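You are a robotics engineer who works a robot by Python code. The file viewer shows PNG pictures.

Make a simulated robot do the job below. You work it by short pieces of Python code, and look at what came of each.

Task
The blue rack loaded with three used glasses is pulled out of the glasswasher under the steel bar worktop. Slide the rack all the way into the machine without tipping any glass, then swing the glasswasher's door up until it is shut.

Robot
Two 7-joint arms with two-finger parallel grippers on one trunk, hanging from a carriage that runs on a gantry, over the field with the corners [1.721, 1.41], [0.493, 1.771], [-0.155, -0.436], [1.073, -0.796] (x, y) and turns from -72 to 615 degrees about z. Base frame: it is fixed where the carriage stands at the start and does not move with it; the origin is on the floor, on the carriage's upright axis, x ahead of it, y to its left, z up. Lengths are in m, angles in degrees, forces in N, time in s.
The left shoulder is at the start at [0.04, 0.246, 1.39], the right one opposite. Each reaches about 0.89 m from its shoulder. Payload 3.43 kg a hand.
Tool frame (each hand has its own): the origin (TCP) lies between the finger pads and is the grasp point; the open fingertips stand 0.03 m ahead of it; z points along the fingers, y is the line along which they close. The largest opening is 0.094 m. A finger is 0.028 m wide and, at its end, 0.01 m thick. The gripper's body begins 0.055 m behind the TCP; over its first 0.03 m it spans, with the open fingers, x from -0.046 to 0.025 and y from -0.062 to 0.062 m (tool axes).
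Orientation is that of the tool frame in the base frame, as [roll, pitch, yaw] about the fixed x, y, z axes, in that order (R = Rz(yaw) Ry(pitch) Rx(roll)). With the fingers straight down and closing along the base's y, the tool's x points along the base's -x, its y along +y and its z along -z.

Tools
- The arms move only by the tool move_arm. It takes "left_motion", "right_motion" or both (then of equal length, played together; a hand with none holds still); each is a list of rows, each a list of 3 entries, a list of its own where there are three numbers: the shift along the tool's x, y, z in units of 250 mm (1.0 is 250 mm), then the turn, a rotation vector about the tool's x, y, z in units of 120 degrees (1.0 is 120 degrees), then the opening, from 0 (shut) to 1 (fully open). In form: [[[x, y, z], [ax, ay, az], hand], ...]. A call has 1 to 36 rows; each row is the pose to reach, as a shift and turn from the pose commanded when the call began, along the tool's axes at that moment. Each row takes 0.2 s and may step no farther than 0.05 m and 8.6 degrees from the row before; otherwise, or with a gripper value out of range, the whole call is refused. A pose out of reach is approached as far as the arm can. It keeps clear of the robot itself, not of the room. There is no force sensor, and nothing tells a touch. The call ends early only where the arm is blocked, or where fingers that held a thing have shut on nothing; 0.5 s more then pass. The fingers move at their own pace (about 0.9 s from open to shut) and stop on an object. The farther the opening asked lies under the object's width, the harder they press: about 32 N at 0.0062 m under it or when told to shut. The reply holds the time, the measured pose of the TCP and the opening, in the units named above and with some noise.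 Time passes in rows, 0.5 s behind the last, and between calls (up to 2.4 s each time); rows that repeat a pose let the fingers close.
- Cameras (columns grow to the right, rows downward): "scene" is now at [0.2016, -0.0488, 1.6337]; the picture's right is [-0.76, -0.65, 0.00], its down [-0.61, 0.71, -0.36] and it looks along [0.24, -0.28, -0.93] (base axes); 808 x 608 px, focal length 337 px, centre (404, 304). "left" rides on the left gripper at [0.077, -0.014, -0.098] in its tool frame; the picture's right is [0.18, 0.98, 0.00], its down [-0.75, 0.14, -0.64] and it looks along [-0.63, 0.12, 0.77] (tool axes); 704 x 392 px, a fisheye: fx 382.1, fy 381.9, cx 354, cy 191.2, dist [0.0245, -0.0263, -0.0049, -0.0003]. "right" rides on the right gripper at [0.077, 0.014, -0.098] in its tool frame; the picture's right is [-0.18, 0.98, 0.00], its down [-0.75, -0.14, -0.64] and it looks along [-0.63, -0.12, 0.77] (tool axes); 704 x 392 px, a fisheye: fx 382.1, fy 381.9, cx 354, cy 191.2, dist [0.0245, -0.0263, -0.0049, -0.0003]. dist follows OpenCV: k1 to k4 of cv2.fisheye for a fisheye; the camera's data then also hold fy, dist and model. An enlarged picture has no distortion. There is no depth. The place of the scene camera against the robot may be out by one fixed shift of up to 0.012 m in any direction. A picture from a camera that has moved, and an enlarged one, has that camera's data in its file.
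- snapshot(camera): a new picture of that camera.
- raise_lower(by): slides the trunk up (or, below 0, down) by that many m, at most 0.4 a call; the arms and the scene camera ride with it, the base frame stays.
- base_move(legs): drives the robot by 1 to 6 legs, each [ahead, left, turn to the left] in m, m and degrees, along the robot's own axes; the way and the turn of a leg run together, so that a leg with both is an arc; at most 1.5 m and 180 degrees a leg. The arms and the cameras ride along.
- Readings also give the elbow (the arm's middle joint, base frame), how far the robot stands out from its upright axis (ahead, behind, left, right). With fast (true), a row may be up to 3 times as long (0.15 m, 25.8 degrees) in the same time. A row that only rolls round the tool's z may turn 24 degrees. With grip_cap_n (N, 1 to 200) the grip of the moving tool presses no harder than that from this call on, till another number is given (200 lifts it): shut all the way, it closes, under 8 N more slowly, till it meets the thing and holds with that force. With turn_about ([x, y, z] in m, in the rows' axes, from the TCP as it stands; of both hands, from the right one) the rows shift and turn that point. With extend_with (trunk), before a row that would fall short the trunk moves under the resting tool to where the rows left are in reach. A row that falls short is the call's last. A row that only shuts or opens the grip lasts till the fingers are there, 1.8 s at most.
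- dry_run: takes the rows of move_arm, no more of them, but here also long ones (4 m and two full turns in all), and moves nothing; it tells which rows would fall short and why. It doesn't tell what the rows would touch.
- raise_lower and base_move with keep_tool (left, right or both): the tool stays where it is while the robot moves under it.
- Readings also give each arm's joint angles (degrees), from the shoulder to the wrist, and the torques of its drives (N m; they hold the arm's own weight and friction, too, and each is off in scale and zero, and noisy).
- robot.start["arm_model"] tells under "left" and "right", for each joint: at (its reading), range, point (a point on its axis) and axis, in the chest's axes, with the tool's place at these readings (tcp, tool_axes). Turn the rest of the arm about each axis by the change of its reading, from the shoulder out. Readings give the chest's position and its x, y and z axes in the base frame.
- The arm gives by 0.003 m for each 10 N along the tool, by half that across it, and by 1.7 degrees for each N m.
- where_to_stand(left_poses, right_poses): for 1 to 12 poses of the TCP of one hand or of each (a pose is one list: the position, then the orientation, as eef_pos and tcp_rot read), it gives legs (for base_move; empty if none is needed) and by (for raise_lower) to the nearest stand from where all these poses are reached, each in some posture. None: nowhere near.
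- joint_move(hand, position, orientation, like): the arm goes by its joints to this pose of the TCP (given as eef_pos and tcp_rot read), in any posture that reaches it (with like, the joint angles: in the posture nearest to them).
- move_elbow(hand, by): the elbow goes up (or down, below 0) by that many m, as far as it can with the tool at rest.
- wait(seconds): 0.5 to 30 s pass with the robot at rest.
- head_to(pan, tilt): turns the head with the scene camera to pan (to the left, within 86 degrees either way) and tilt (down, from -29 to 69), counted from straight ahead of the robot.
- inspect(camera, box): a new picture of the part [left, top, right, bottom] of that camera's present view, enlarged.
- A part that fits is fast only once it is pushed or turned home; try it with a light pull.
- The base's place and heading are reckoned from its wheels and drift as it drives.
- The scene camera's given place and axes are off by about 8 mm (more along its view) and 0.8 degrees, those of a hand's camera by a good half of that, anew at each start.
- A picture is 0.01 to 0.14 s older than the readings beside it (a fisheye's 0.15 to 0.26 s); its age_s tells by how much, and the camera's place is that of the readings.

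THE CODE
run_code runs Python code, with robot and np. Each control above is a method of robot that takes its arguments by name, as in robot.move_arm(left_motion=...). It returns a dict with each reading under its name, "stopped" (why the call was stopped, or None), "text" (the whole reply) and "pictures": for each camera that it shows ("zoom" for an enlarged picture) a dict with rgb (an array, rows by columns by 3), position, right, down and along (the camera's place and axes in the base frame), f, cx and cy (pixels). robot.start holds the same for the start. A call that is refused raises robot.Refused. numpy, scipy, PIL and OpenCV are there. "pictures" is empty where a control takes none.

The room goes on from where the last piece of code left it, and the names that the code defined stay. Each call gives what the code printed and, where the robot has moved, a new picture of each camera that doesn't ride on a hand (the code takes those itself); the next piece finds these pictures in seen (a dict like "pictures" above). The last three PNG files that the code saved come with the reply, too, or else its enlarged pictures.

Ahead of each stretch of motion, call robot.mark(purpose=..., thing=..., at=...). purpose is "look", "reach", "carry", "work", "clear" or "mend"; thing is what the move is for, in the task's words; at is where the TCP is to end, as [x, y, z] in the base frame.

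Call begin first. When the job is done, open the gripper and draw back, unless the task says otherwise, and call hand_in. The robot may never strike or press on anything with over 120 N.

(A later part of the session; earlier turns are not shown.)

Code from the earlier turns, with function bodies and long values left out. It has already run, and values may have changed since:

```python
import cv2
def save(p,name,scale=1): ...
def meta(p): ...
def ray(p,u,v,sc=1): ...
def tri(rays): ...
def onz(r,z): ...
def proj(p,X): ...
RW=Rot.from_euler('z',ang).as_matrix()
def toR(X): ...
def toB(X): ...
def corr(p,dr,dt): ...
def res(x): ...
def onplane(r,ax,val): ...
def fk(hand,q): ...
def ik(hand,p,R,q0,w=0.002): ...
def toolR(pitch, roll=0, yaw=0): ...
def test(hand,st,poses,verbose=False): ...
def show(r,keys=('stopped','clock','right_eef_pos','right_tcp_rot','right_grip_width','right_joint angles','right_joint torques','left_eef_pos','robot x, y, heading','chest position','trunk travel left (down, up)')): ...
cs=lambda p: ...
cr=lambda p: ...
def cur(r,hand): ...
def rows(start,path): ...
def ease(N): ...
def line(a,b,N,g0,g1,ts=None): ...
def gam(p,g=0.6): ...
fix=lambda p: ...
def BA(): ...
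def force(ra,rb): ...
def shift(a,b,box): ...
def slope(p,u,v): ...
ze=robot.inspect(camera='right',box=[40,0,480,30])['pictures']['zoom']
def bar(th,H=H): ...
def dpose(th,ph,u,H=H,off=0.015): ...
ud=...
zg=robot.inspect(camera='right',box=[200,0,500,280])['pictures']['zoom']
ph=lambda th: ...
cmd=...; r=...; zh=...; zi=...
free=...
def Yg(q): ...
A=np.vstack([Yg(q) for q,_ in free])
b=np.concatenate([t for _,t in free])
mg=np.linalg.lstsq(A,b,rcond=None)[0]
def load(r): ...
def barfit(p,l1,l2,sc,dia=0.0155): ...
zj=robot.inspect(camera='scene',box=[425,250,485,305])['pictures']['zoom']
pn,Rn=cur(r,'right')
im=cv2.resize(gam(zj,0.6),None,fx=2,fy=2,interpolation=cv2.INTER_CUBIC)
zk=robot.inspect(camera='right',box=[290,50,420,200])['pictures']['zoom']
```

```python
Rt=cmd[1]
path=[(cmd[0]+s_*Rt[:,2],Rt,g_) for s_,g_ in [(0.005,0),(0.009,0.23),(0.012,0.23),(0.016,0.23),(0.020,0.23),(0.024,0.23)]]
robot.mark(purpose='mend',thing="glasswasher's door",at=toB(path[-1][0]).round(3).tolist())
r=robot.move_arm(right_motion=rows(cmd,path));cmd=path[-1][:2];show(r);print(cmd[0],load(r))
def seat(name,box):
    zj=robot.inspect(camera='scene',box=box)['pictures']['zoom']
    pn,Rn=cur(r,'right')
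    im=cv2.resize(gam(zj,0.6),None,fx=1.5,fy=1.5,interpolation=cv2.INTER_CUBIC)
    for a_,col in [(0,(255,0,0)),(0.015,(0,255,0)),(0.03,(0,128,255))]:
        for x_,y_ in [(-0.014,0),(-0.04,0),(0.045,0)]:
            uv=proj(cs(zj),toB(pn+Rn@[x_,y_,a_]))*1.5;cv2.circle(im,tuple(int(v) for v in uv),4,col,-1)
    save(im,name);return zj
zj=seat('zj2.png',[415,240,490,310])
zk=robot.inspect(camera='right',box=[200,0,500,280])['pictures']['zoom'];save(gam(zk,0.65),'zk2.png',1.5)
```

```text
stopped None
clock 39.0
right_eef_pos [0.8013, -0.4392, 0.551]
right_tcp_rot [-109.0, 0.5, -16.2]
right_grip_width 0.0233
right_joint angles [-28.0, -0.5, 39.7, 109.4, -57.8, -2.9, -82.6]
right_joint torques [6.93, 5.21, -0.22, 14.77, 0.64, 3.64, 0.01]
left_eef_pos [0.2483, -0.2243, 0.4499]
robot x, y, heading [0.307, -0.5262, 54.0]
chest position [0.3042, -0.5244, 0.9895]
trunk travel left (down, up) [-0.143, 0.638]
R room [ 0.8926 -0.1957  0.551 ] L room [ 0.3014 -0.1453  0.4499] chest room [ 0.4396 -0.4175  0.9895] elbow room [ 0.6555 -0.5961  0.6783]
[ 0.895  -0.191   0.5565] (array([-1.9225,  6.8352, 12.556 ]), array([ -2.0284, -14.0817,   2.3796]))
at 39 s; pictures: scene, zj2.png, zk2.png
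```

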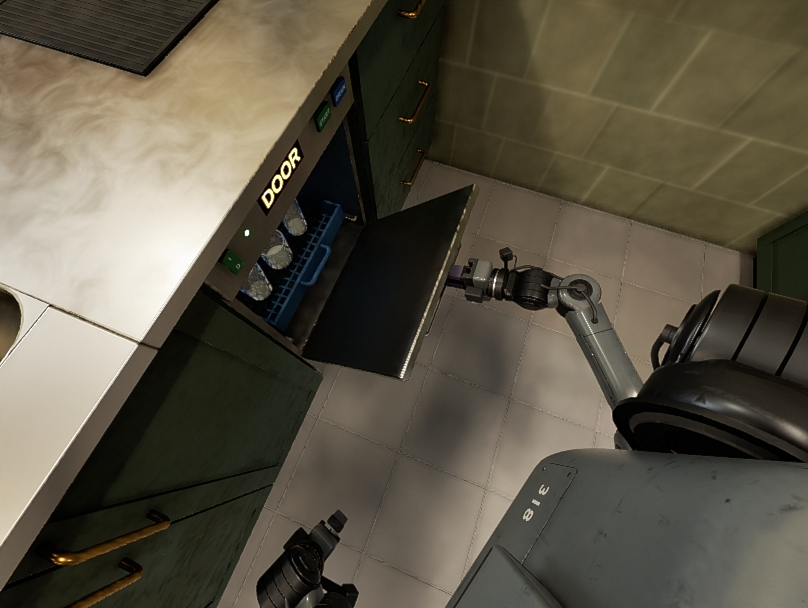

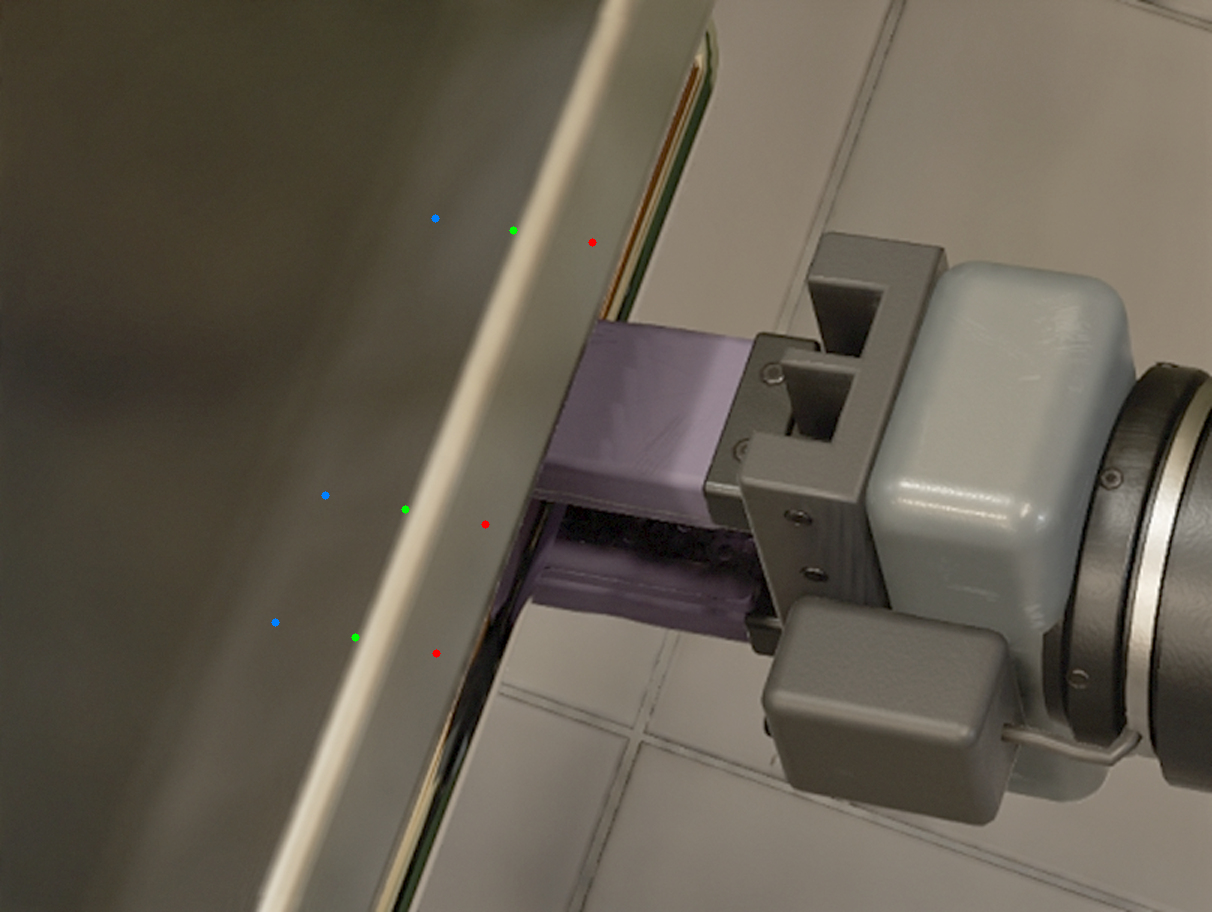

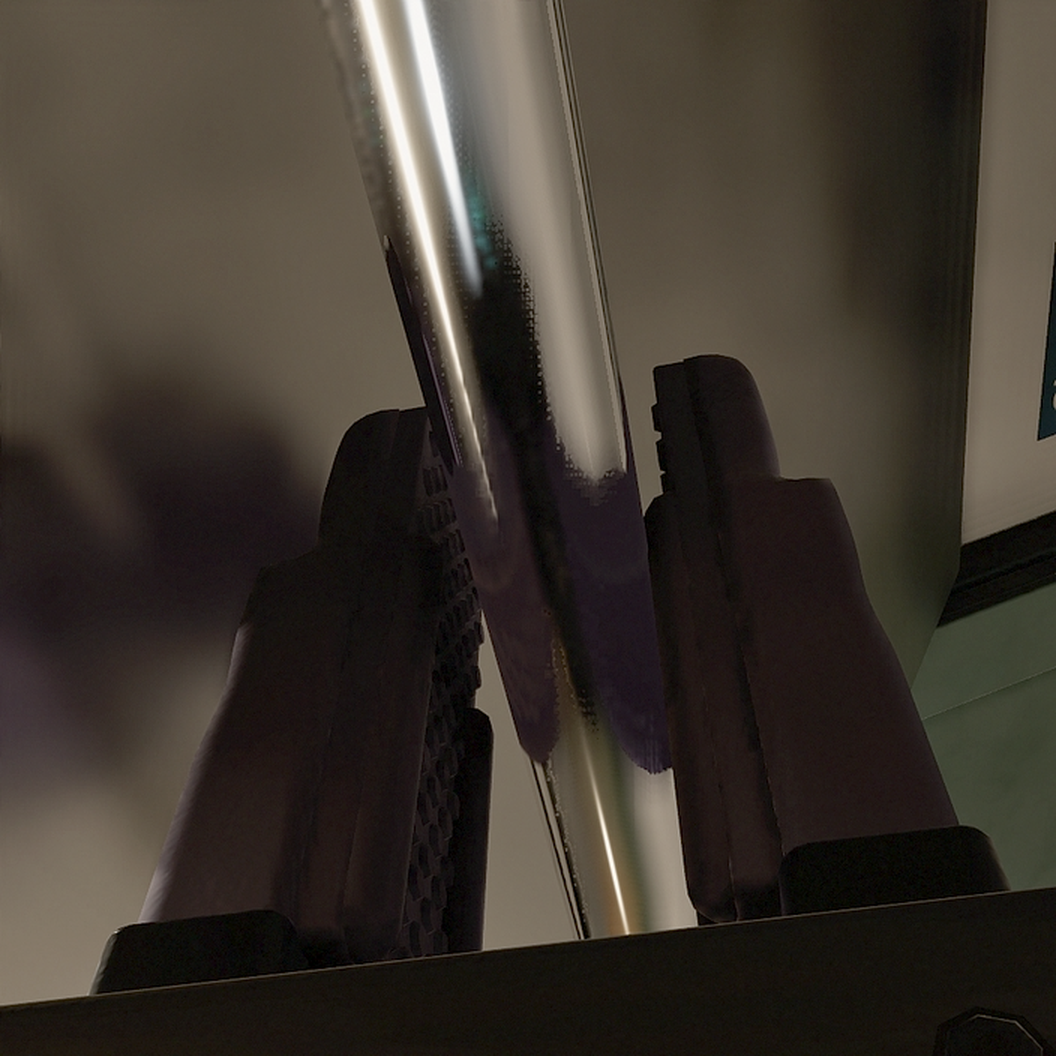

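```python
H=np.array([0.098,0.314]);Rb=0.381
def bp(beta,phi,off=-0.004):
    R=toolR(phi,90);b=np.radians(beta)
    return np.r_[ud,H+Rb*np.array([-np.cos(b),np.sin(b)])]-off*R[:,2],R
print(bp(39.8,18.6)[0],cmd[0])
path=[(cmd[0],cmd[1],0)]+[(*bp(39.8+(81.5-39.8)*t,18.6+2*t),0) for t in ease(16)]
txt=robot.dry_run(right_motion=rows(cmd,path+[(*bp(86,20.6),0)]))['text'];print(txt)
if 'every row is in reach' in txt:
    robot.mark(purpose='work',thing="glasswasher's door",at=toB(path[-1][0]).round(3).tolist())
    r=robot.move_arm(right_motion=rows(cmd,path),grip_cap_n=25);cmd=path[-1][:2];show(r);print(cmd[0],load(r))
    rm=robot.snapshot(camera='right')['pictures']['right'];save(gam(rm,0.75),'rm.png',2)
    zm=seat('zm.png',[200,70,420,370])
```

```text
[ 0.895  -0.1909  0.5566] [ 0.895  -0.191   0.5565]
every row is in reach
stopped None
clock 43.3
right_eef_pos [0.8647, -0.227, 0.6837]
right_tcp_rot [-119.7, -0.3, -16.3]
right_grip_width 0.0198
right_joint angles [7.2, 6.3, 19.9, 108.6, -56.9, -45.5, -61.6]
right_joint torques [41.21, -0.73, -4.43, 25.41, 4.02, 13.18, -1.11]
left_eef_pos [0.2478, -0.2366, 0.4486]
robot x, y, heading [0.3072, -0.5264, 54.0]
chest position [0.3035, -0.5307, 0.9906]
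trunk travel left (down, up) [-0.143, 0.638]
R room [0.8936 0.0258 0.6837] L room [ 0.3044 -0.1572  0.4486] chest room [ 0.4407 -0.4237  0.9906] elbow room [ 0.7578 -0.4092  0.6628]
[0.895  0.0454 0.6894] (array([-7.4442, 27.386 , 39.4041]), array([ -7.1968, -47.8371,   4.2263]))
at 43 s; pictures: scene, rm.png, zm.png
```

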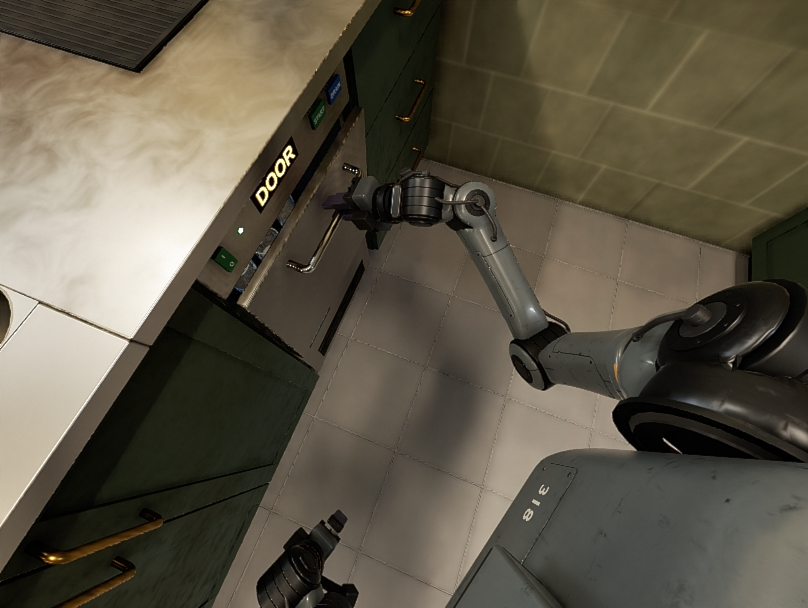

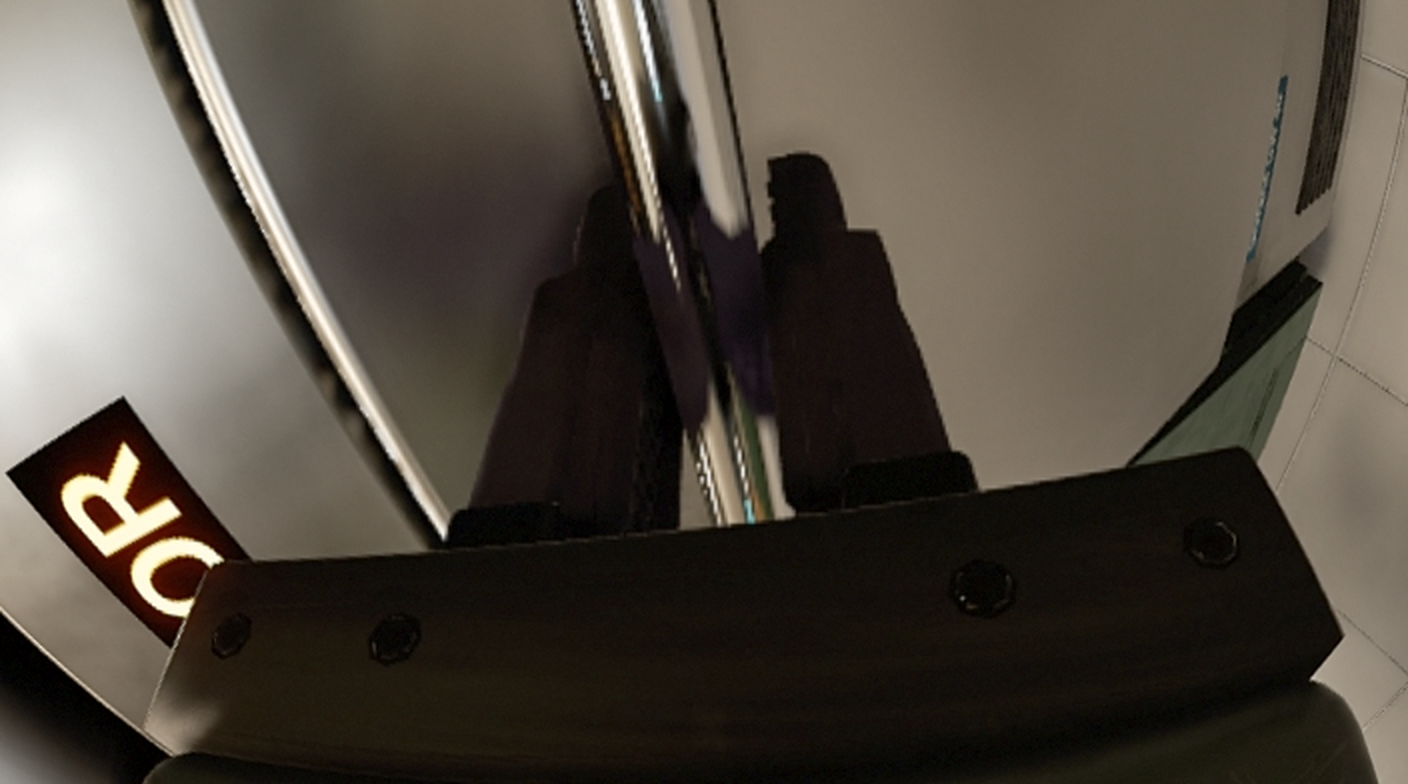

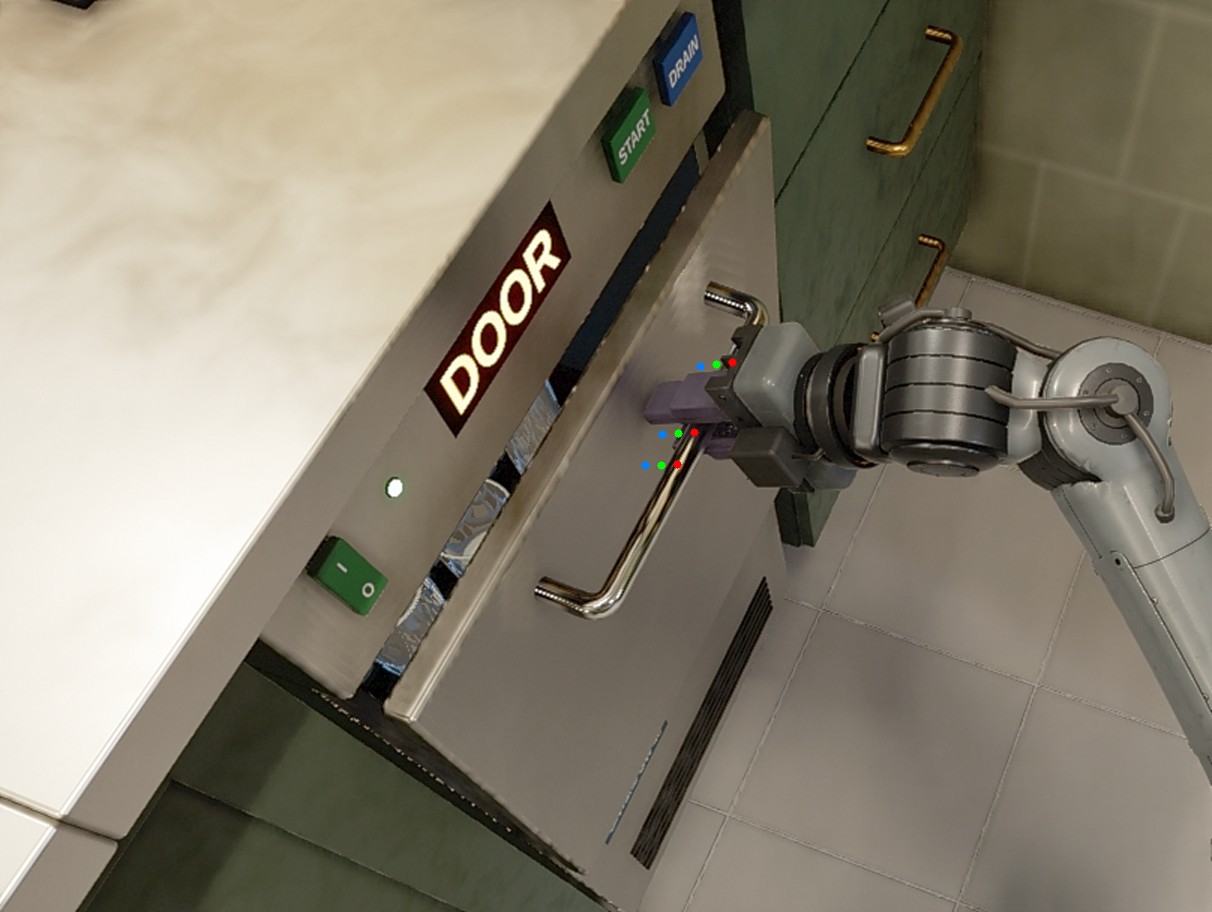

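```python
def wrench(r):
    q=r['right_joint angles'];tcp,R,ps,axs=fk('right',np.array(q));Rc=RW.T@np.array(r['chest axes']).T
    J=np.c_[np.cross(axs,tcp-ps)@Rc.T,(axs@Rc.T)[:,0]];t=np.array(r['right_joint torques'])-Yg(q)@mg
    x=np.linalg.lstsq(J,t,rcond=None)[0]
    return x,J@x-t,Rc@tcp+toR(r['chest position']),np.degrees(np.arcsin(-(Rc@R)[2,2]))
print(wrench(r));print(r['chest axes'],r['text'][-300:])
rr=robot.snapshot(camera='scene');print([k for k in rr]); 
if 'right_joint torques' in rr: show(rr);print(wrench(rr))
for k,(u,v,uu) in dict(in_near=(385,712,0.634),out_near=(412,722,0.634),in_far=(750,110,1.093),out_far=(770,119,1.093),panel_near=(350,699,0.634),panel_far=(725,92,1.093)).items(): print(k,onplane(ray(cs(zm),u,v,1.5),0,uu),onplane(ray(cs(zm),u,v,1.5),2,0.742))
zn=seat('zn.png',[305,165,385,235])
zo=robot.inspect(camera='right',box=[200,0,500,280])['pictures']['zoom'];save(gam(zo,0.55),'zo.png',1.5)
```

```text
(array([-6.8267, 26.0392, 33.6399,  3.9965]), array([-0.2168, -1.4526,  0.4349,  0.5062,  1.2227, -1.2943,  1.112 ]), array([0.8937, 0.0266, 0.6835]), np.float64(29.74629311089956))
[[0.5836, 0.812, -0.007], [-0.8121, 0.5836, -0.0021], [0.0024, 0.0069, 1.0]] -140.0]
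trunk travel left (down, up): [-0.143, 0.638]
robot x, y, heading: [0.3072, -0.5264, 54.0]
stands out: [0.605, 0.224, 0.333, 0.445]
chest position: [0.3035, -0.5307, 0.9906]
chest axes: [[0.5836, 0.812, -0.007], [-0.8121, 0.5836, -0.0021], [0.0024, 0.0069, 1.0]]
head pan, tilt: [-49.5, 68.8]
['stopped', 'text', 'taken', 'pictures']
in_near [0.634  0.0859 0.7232] [0.631  0.0741 0.742 ]
out_near [0.634  0.0685 0.7248] [0.6312 0.0583 0.742 ]
in_far [1.093  0.0742 0.7398] [1.0906 0.0728 0.742 ]
out_far [1.093  0.0599 0.7373] [1.0879 0.0571 0.742 ]
panel_near [0.634  0.1087 0.7212] [0.6306 0.0948 0.742 ]
panel_far [1.093  0.0911 0.748 ] [1.0996 0.0951 0.742 ]
at 43 s; pictures: zn.png, zo.png
```

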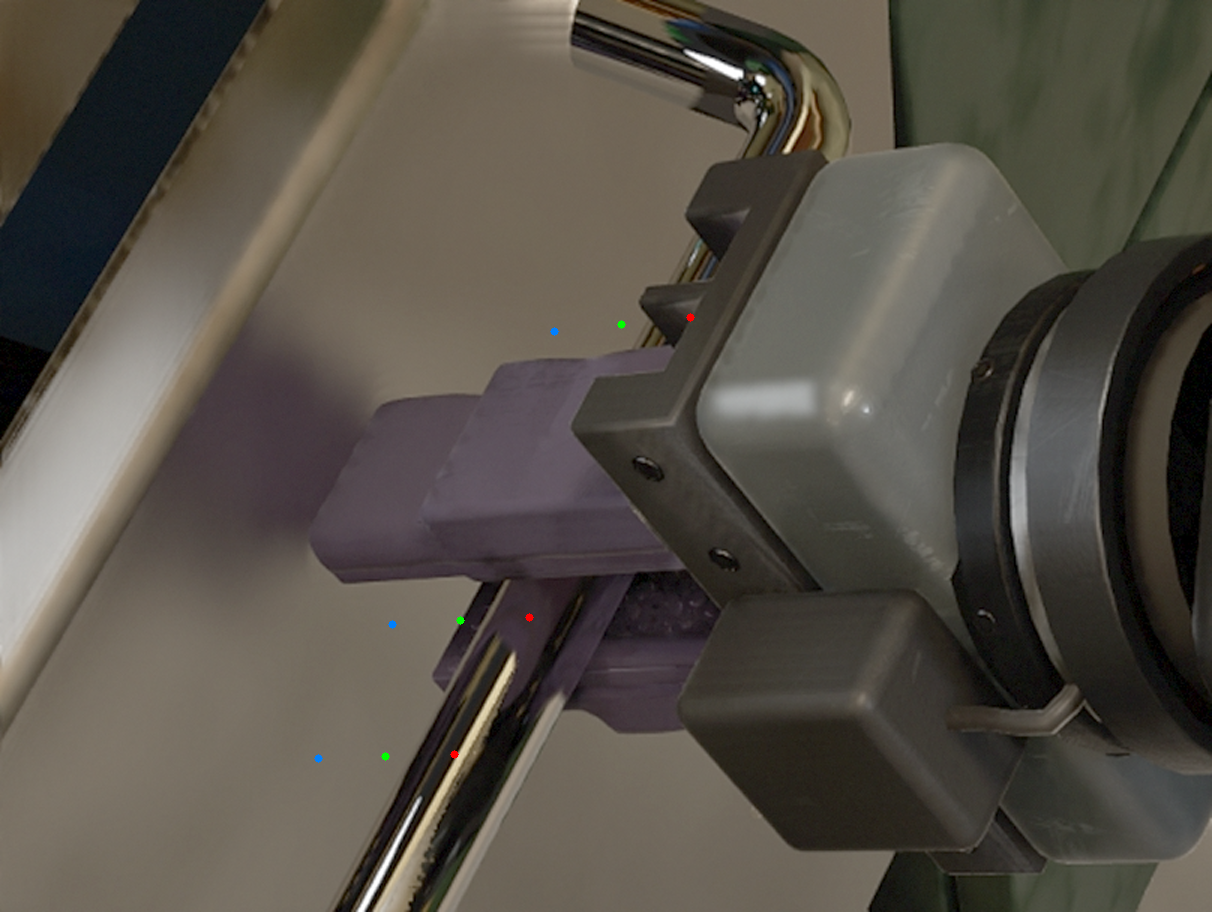

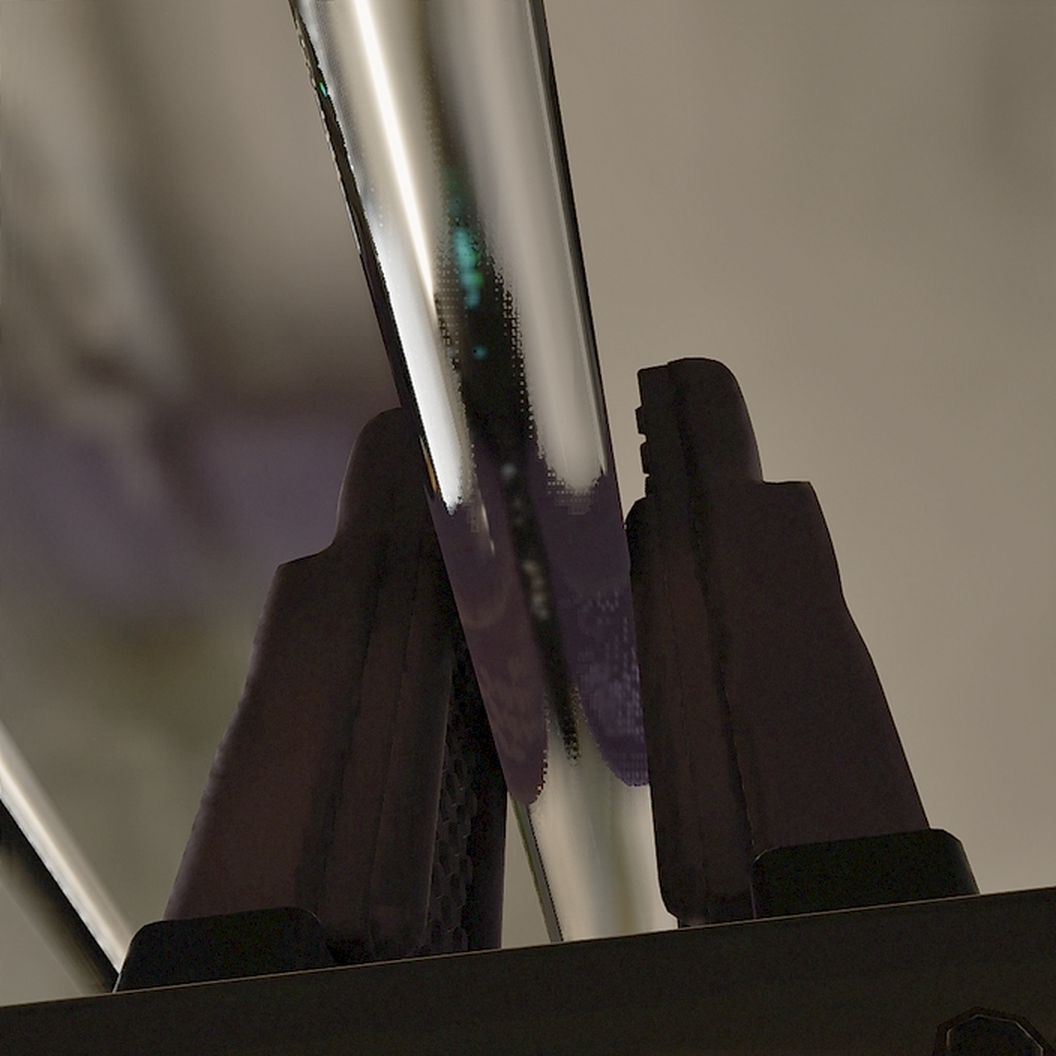

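```python
g=(np.array([0.894,0.029,0.6835]),toolR(29,90))
path=line(cmd,g,3,0.32,0.32,np.arange(1,4)/3)
path[0]=(path[0][0],path[0][1],0)
robot.mark(purpose='mend',thing="glasswasher's door",at=toB(g[0]).round(3).tolist())
r=robot.move_arm(right_motion=rows(cmd,path));cmd=g;show(r);print(cmd[0],wrench(r),load(r))
zo=robot.inspect(camera='right',box=[200,0,500,280])['pictures']['zoom'];save(gam(zo,0.55),'zo2.png',1.2)
zm=seat('zm2.png',[200,70,420,370])
```

```text
stopped None
clock 44.5
right_eef_pos [0.8645, -0.2254, 0.6812]
right_tcp_rot [-120.7, 0.1, -16.4]
right_grip_width 0.0294
right_joint angles [6.4, 6.6, 20.4, 109.3, -58.5, -46.2, -60.0]
right_joint torques [15.02, 2.62, -1.04, 10.28, 1.26, 2.56, -0.16]
left_eef_pos [0.2495, -0.2262, 0.4501]
robot x, y, heading [0.307, -0.5262, 54.0]
chest position [0.3062, -0.5235, 0.9902]
trunk travel left (down, up) [-0.143, 0.638]
R room [0.893  0.0273 0.6812] L room [ 0.3031 -0.1467  0.4501] chest room [ 0.4413 -0.416   0.9902] elbow room [ 0.757  -0.415   0.6596]
[0.894  0.029  0.6835] (array([-3.0593,  3.5138,  3.2384,  0.6705]), array([ 0.0966, -0.4041,  0.3116, -0.0151, -0.1968, -0.2188,  0.1601]), array([0.894 , 0.0279, 0.6803]), np.float64(30.794134024325675)) (array([-3.1051,  3.7692,  4.3074]), array([-3.1021, -5.6311,  1.0329]))
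at 44 s; pictures: scene, zo2.png, zm2.png
```

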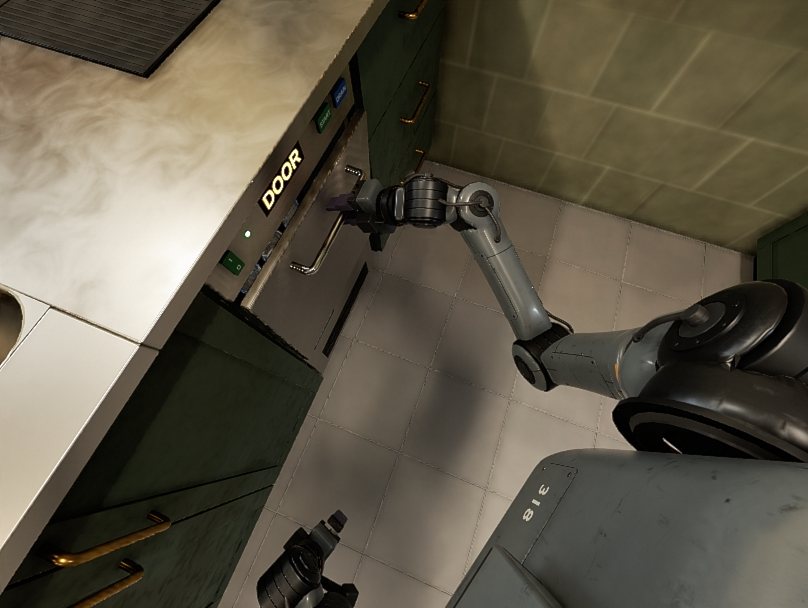

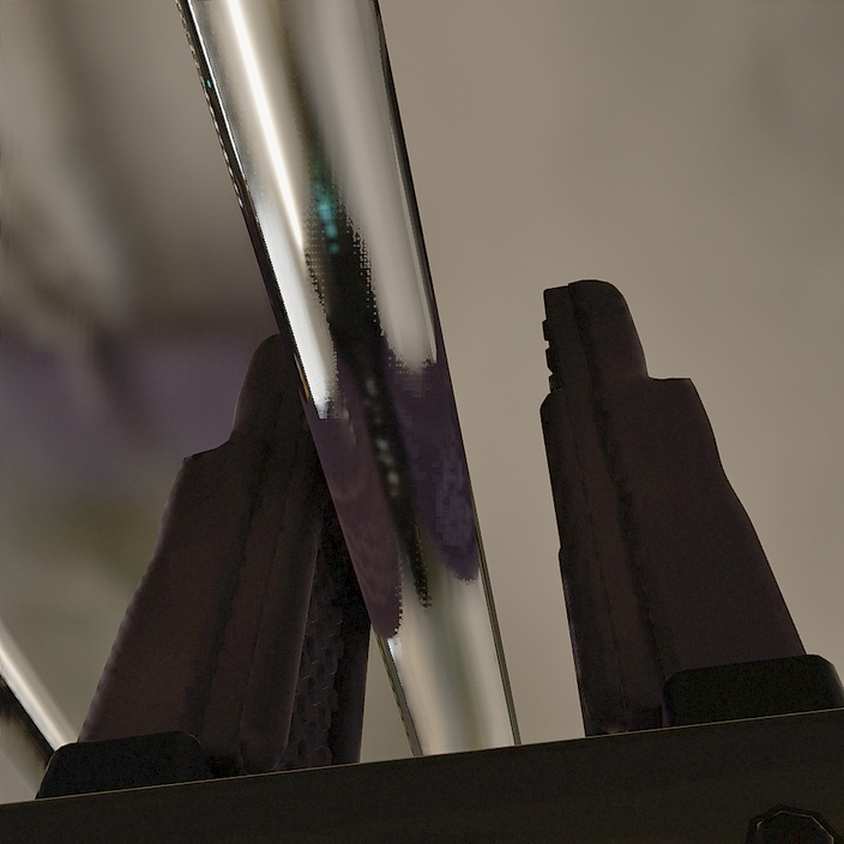

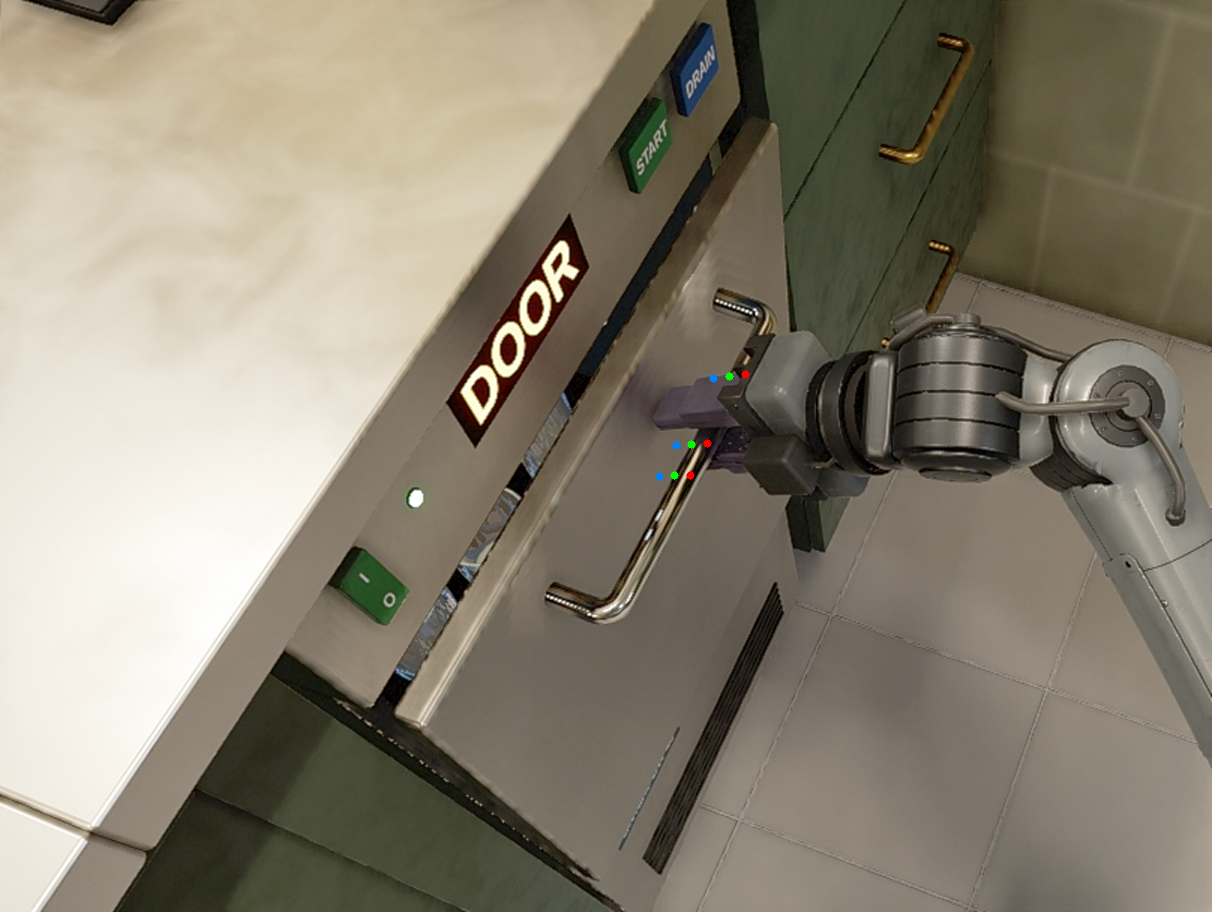

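```python
g=(np.array([0.894,0.058,0.689]),toolR(37,90))
ts=np.arange(1,8)/7
path=[(cmd[0]+(g[0]-cmd[0])*np.array([1,t,t**0.6]),toolR(29+8*t**0.7,90),0.32) for t in ts]
robot.mark(purpose='work',thing="glasswasher's door",at=toB(g[0]).round(3).tolist())
r=robot.move_arm(right_motion=rows(cmd,path));cmd=g;show(r);print(cmd[0],wrench(r),load(r))
zo=robot.inspect(camera='right',box=[0,0,500,280])['pictures']['zoom'];save(gam(zo,0.65),'zo3.png',1.5)
zm=seat('zm3.png',[200,70,420,370])
```

```text
stopped None
clock 46.1
right_eef_pos [0.8709, -0.205, 0.6867]
right_tcp_rot [-127.5, 0.1, -16.4]
right_grip_width 0.0287
right_joint angles [14.4, 8.6, 17.1, 104.4, -65.3, -54.4, -51.7]
right_joint torques [19.32, 2.82, -1.02, 9.02, 1.93, 2.25, -0.12]
left_eef_pos [0.2492, -0.2293, 0.4489]
robot x, y, heading [0.3069, -0.5264, 54.0]
chest position [0.306, -0.5266, 0.9897]
trunk travel left (down, up) [-0.143, 0.638]
R room [0.8934 0.0487 0.6867] L room [ 0.3037 -0.1498  0.4489] chest room [ 0.442  -0.4191  0.9897] elbow room [ 0.7787 -0.3717  0.6721]
[0.894 0.058 0.689] (array([-0.5085, 12.2406,  4.2168, -0.7111]), array([ 0.042 , -0.7201,  0.523 ,  0.0507, -0.0167, -0.535 ,  0.1211]), array([0.8951, 0.0485, 0.6867]), np.float64(37.59850362760506)) (array([-0.2204, 11.8427,  2.5333]), array([-0.2275, -9.2325,  7.838 ]))
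at 46 s; pictures: scene, zo3.png, zm3.png
```

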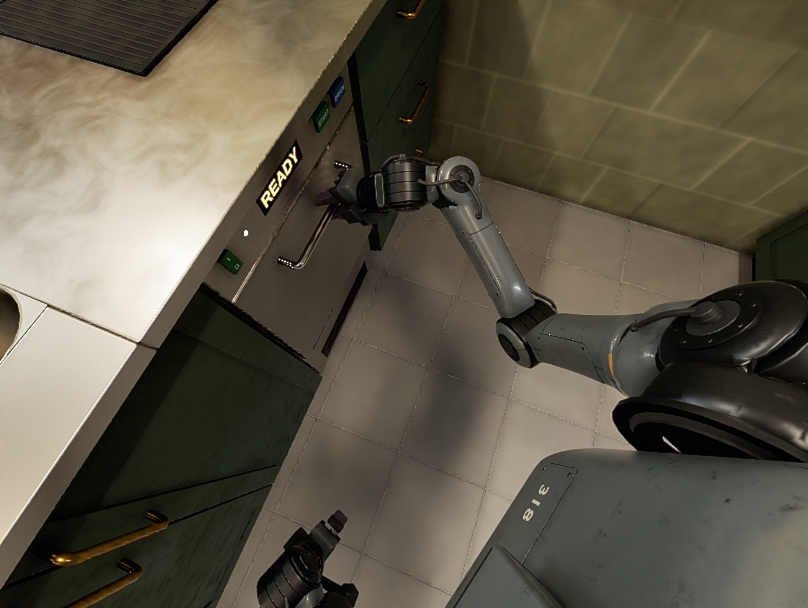

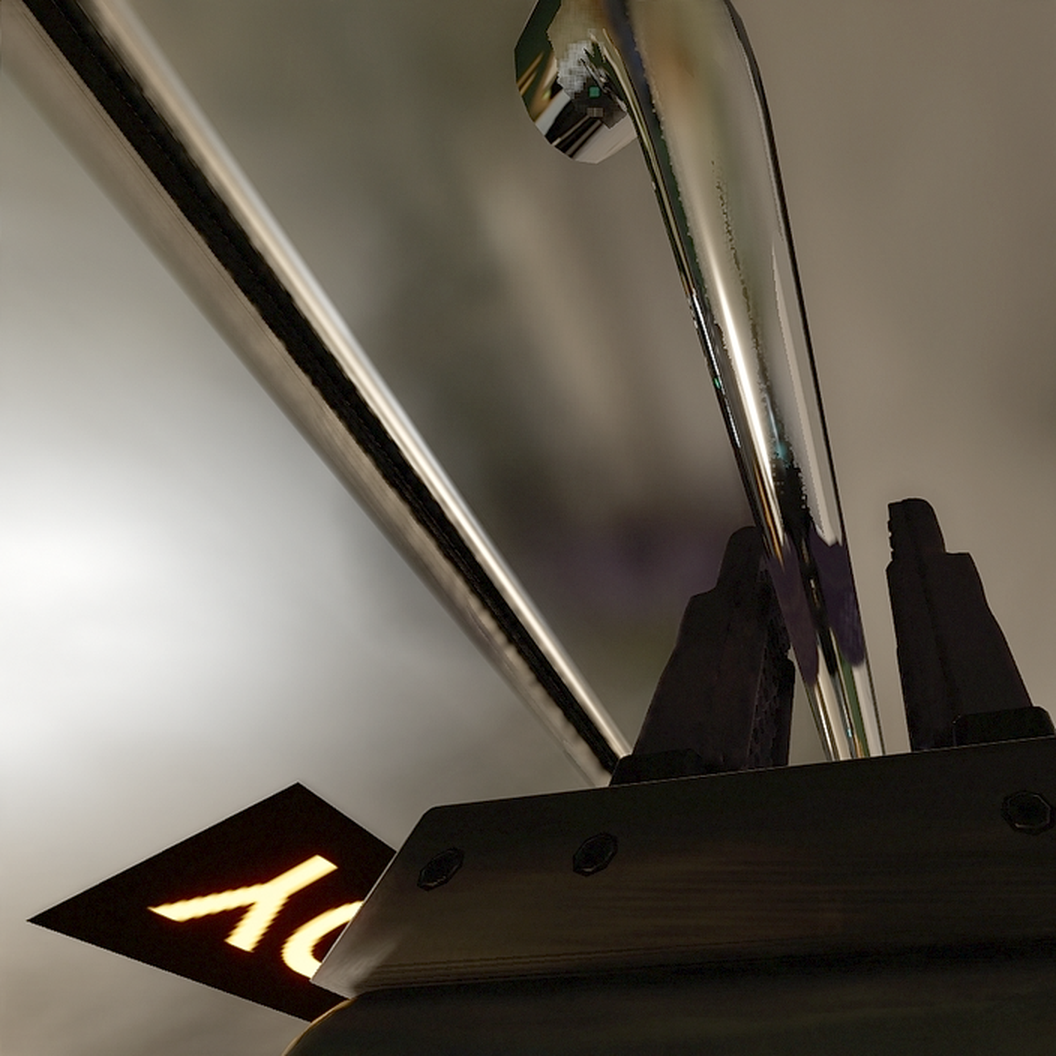

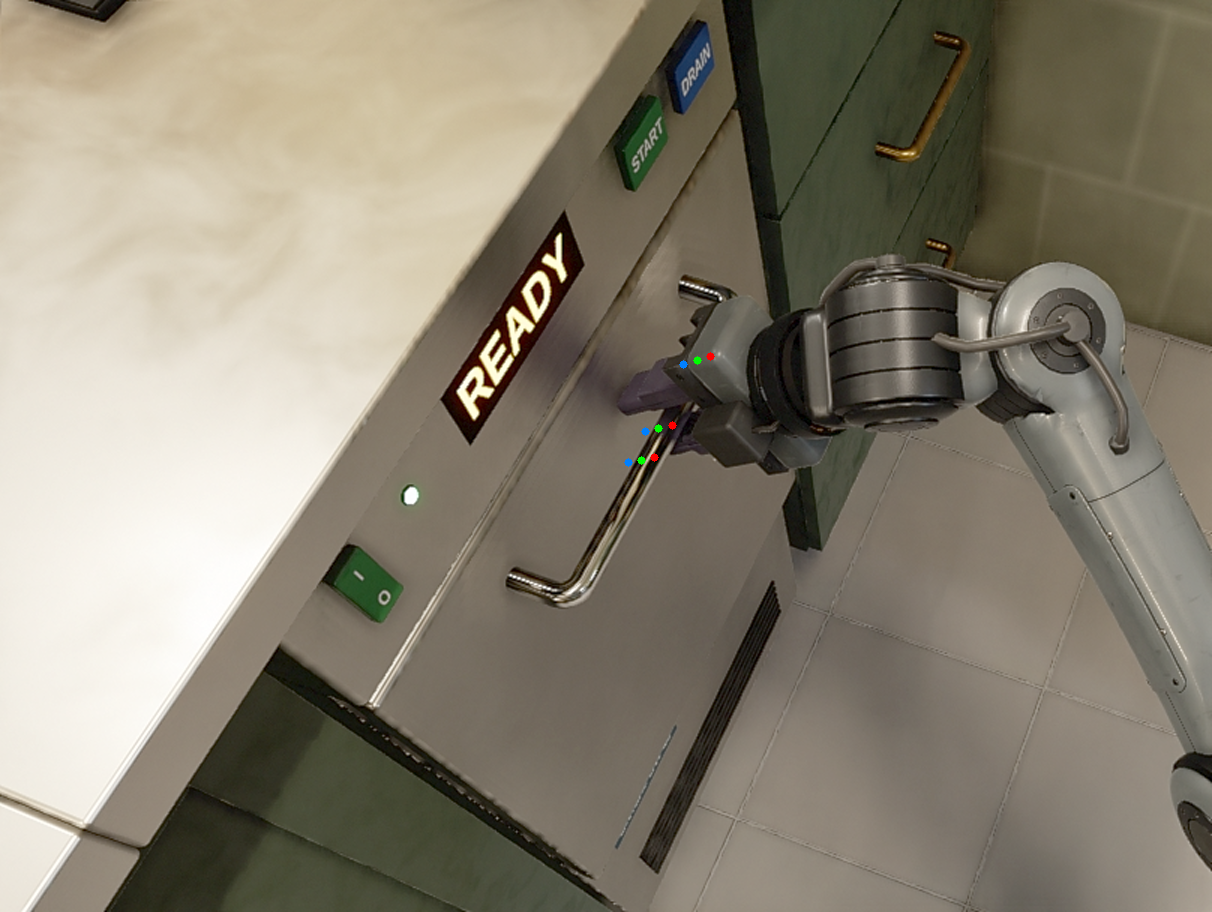

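```python
zq0=robot.inspect(camera='scene',box=[210,235,320,325])['pictures']['zoom']
Rt=cmd[1];p0=np.array([0.894,0.049,0.6885]);a_=Rt[:,2]
path=[(p0,Rt,0.32),(p0-0.008*a_,Rt,0.42),(p0-0.02*a_,Rt,0.48),(p0-0.036*a_,Rt,0.55),(p0-0.055*a_,Rt,0.65)]
for n_,z_,f_ in [(-0.018,0.728,35),(-0.045,0.728,31),(-0.072,0.722,27),(-0.096,0.714,23),(-0.112,0.708,20),(-0.12,0.705,19)]:
    path.append((np.array([0.894,n_,z_]),toolR(f_,90),1))
txt=robot.dry_run(right_motion=rows(cmd,path))['text'];print(txt)
if 'every row is in reach' in txt:
    robot.mark(purpose='clear',thing="glasswasher's door",at=toB(path[-1][0]).round(3).tolist())
    r=robot.move_arm(right_motion=rows(cmd,path));cmd=path[-1][:2];show(r)
    zq1=robot.inspect(camera='scene',box=[210,235,320,325])['pictures']['zoom']
    save(np.hstack([gam(zq0),gam(zq1)]),'zq.png')
    rq=robot.snapshot(camera='right')['pictures']['right'];save(gam(rq,0.75),'rq.png',1.5)
    zq2=robot.inspect(camera='scene',box=[200,70,420,370])['pictures']['zoom'];save(gam(zq2),'zq2.png',1.5)
```

```text
every row is in reach
stopped None
clock 48.8
right_eef_pos [0.8255, -0.365, 0.7035]
right_tcp_rot [-109.2, 0.5, -16.2]
right_grip_width 0.0938
right_joint angles [-21.4, 11.9, 33.7, 129.5, -55.8, -19.2, -53.3]
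right_joint torques [3.63, 6.97, 2.29, 7.83, 1.11, 1.01, -0.11]
left_eef_pos [0.2505, -0.2247, 0.45]
robot x, y, heading [0.307, -0.5262, 54.0]
chest position [0.3054, -0.5225, 0.9904]
trunk travel left (down, up) [-0.143, 0.638]
R room [ 0.8949 -0.1177  0.7035] L room [ 0.3037 -0.145   0.45  ] chest room [ 0.4402 -0.4153  0.9904] elbow room [ 0.7354 -0.578   0.6757]
at 49 s; pictures: scene, zq.png, rq.png, zq2.png
```

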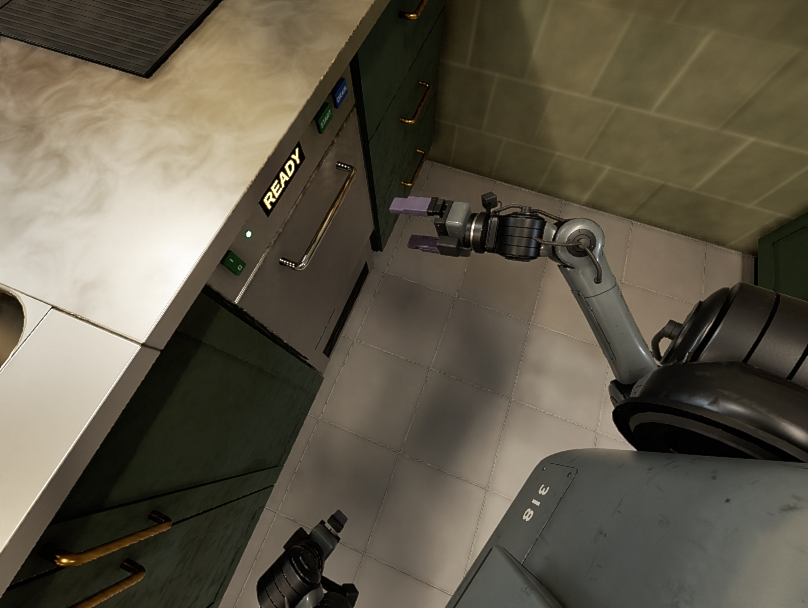

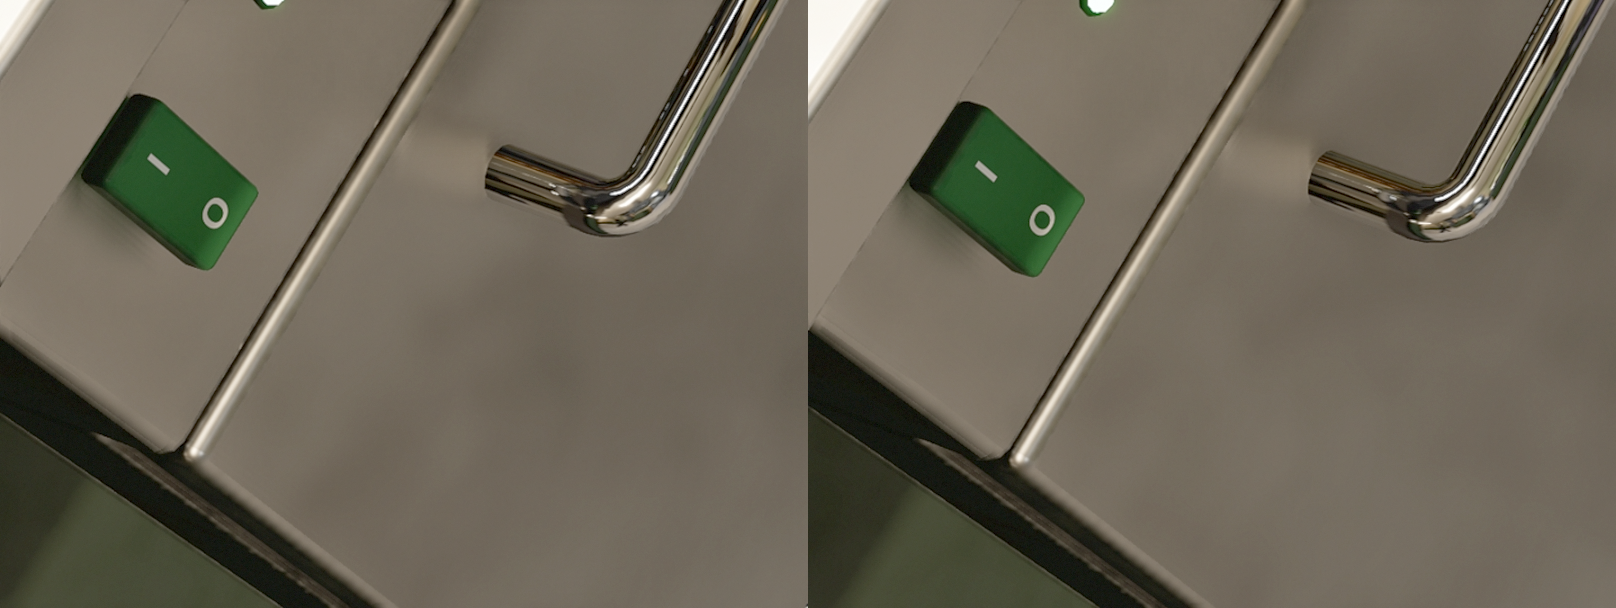

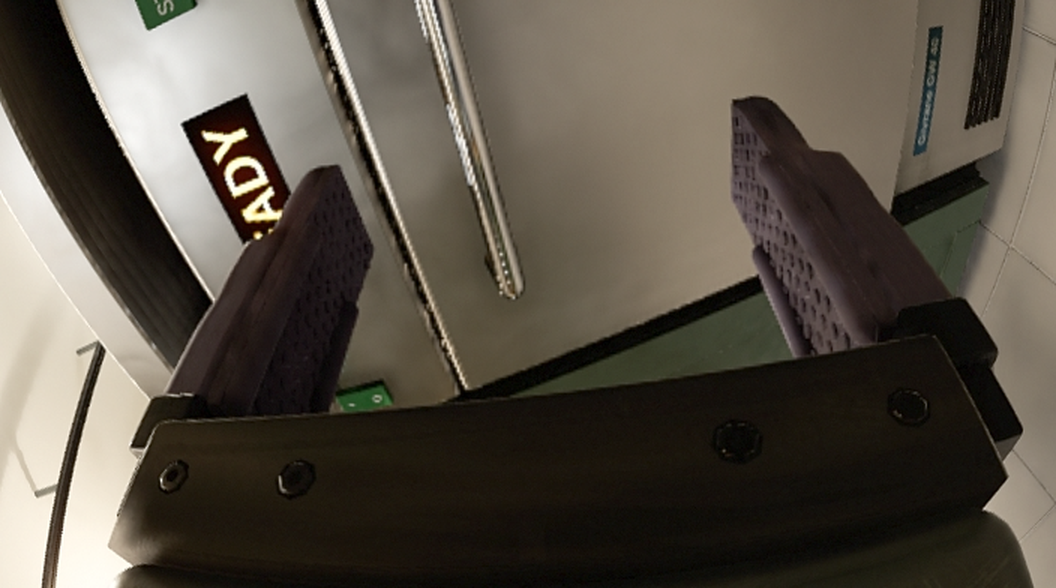

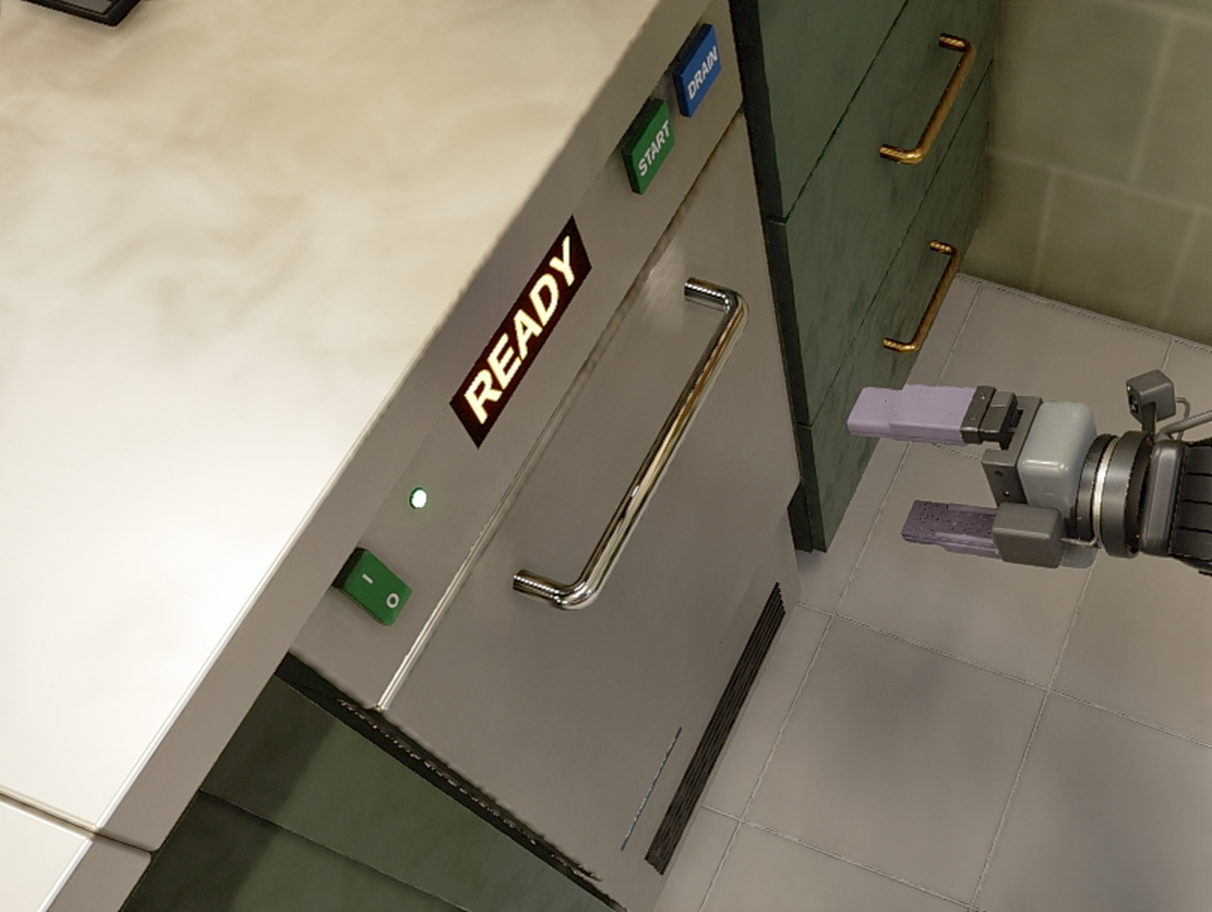

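Request:
hand_in()

```text
Handed in.
```

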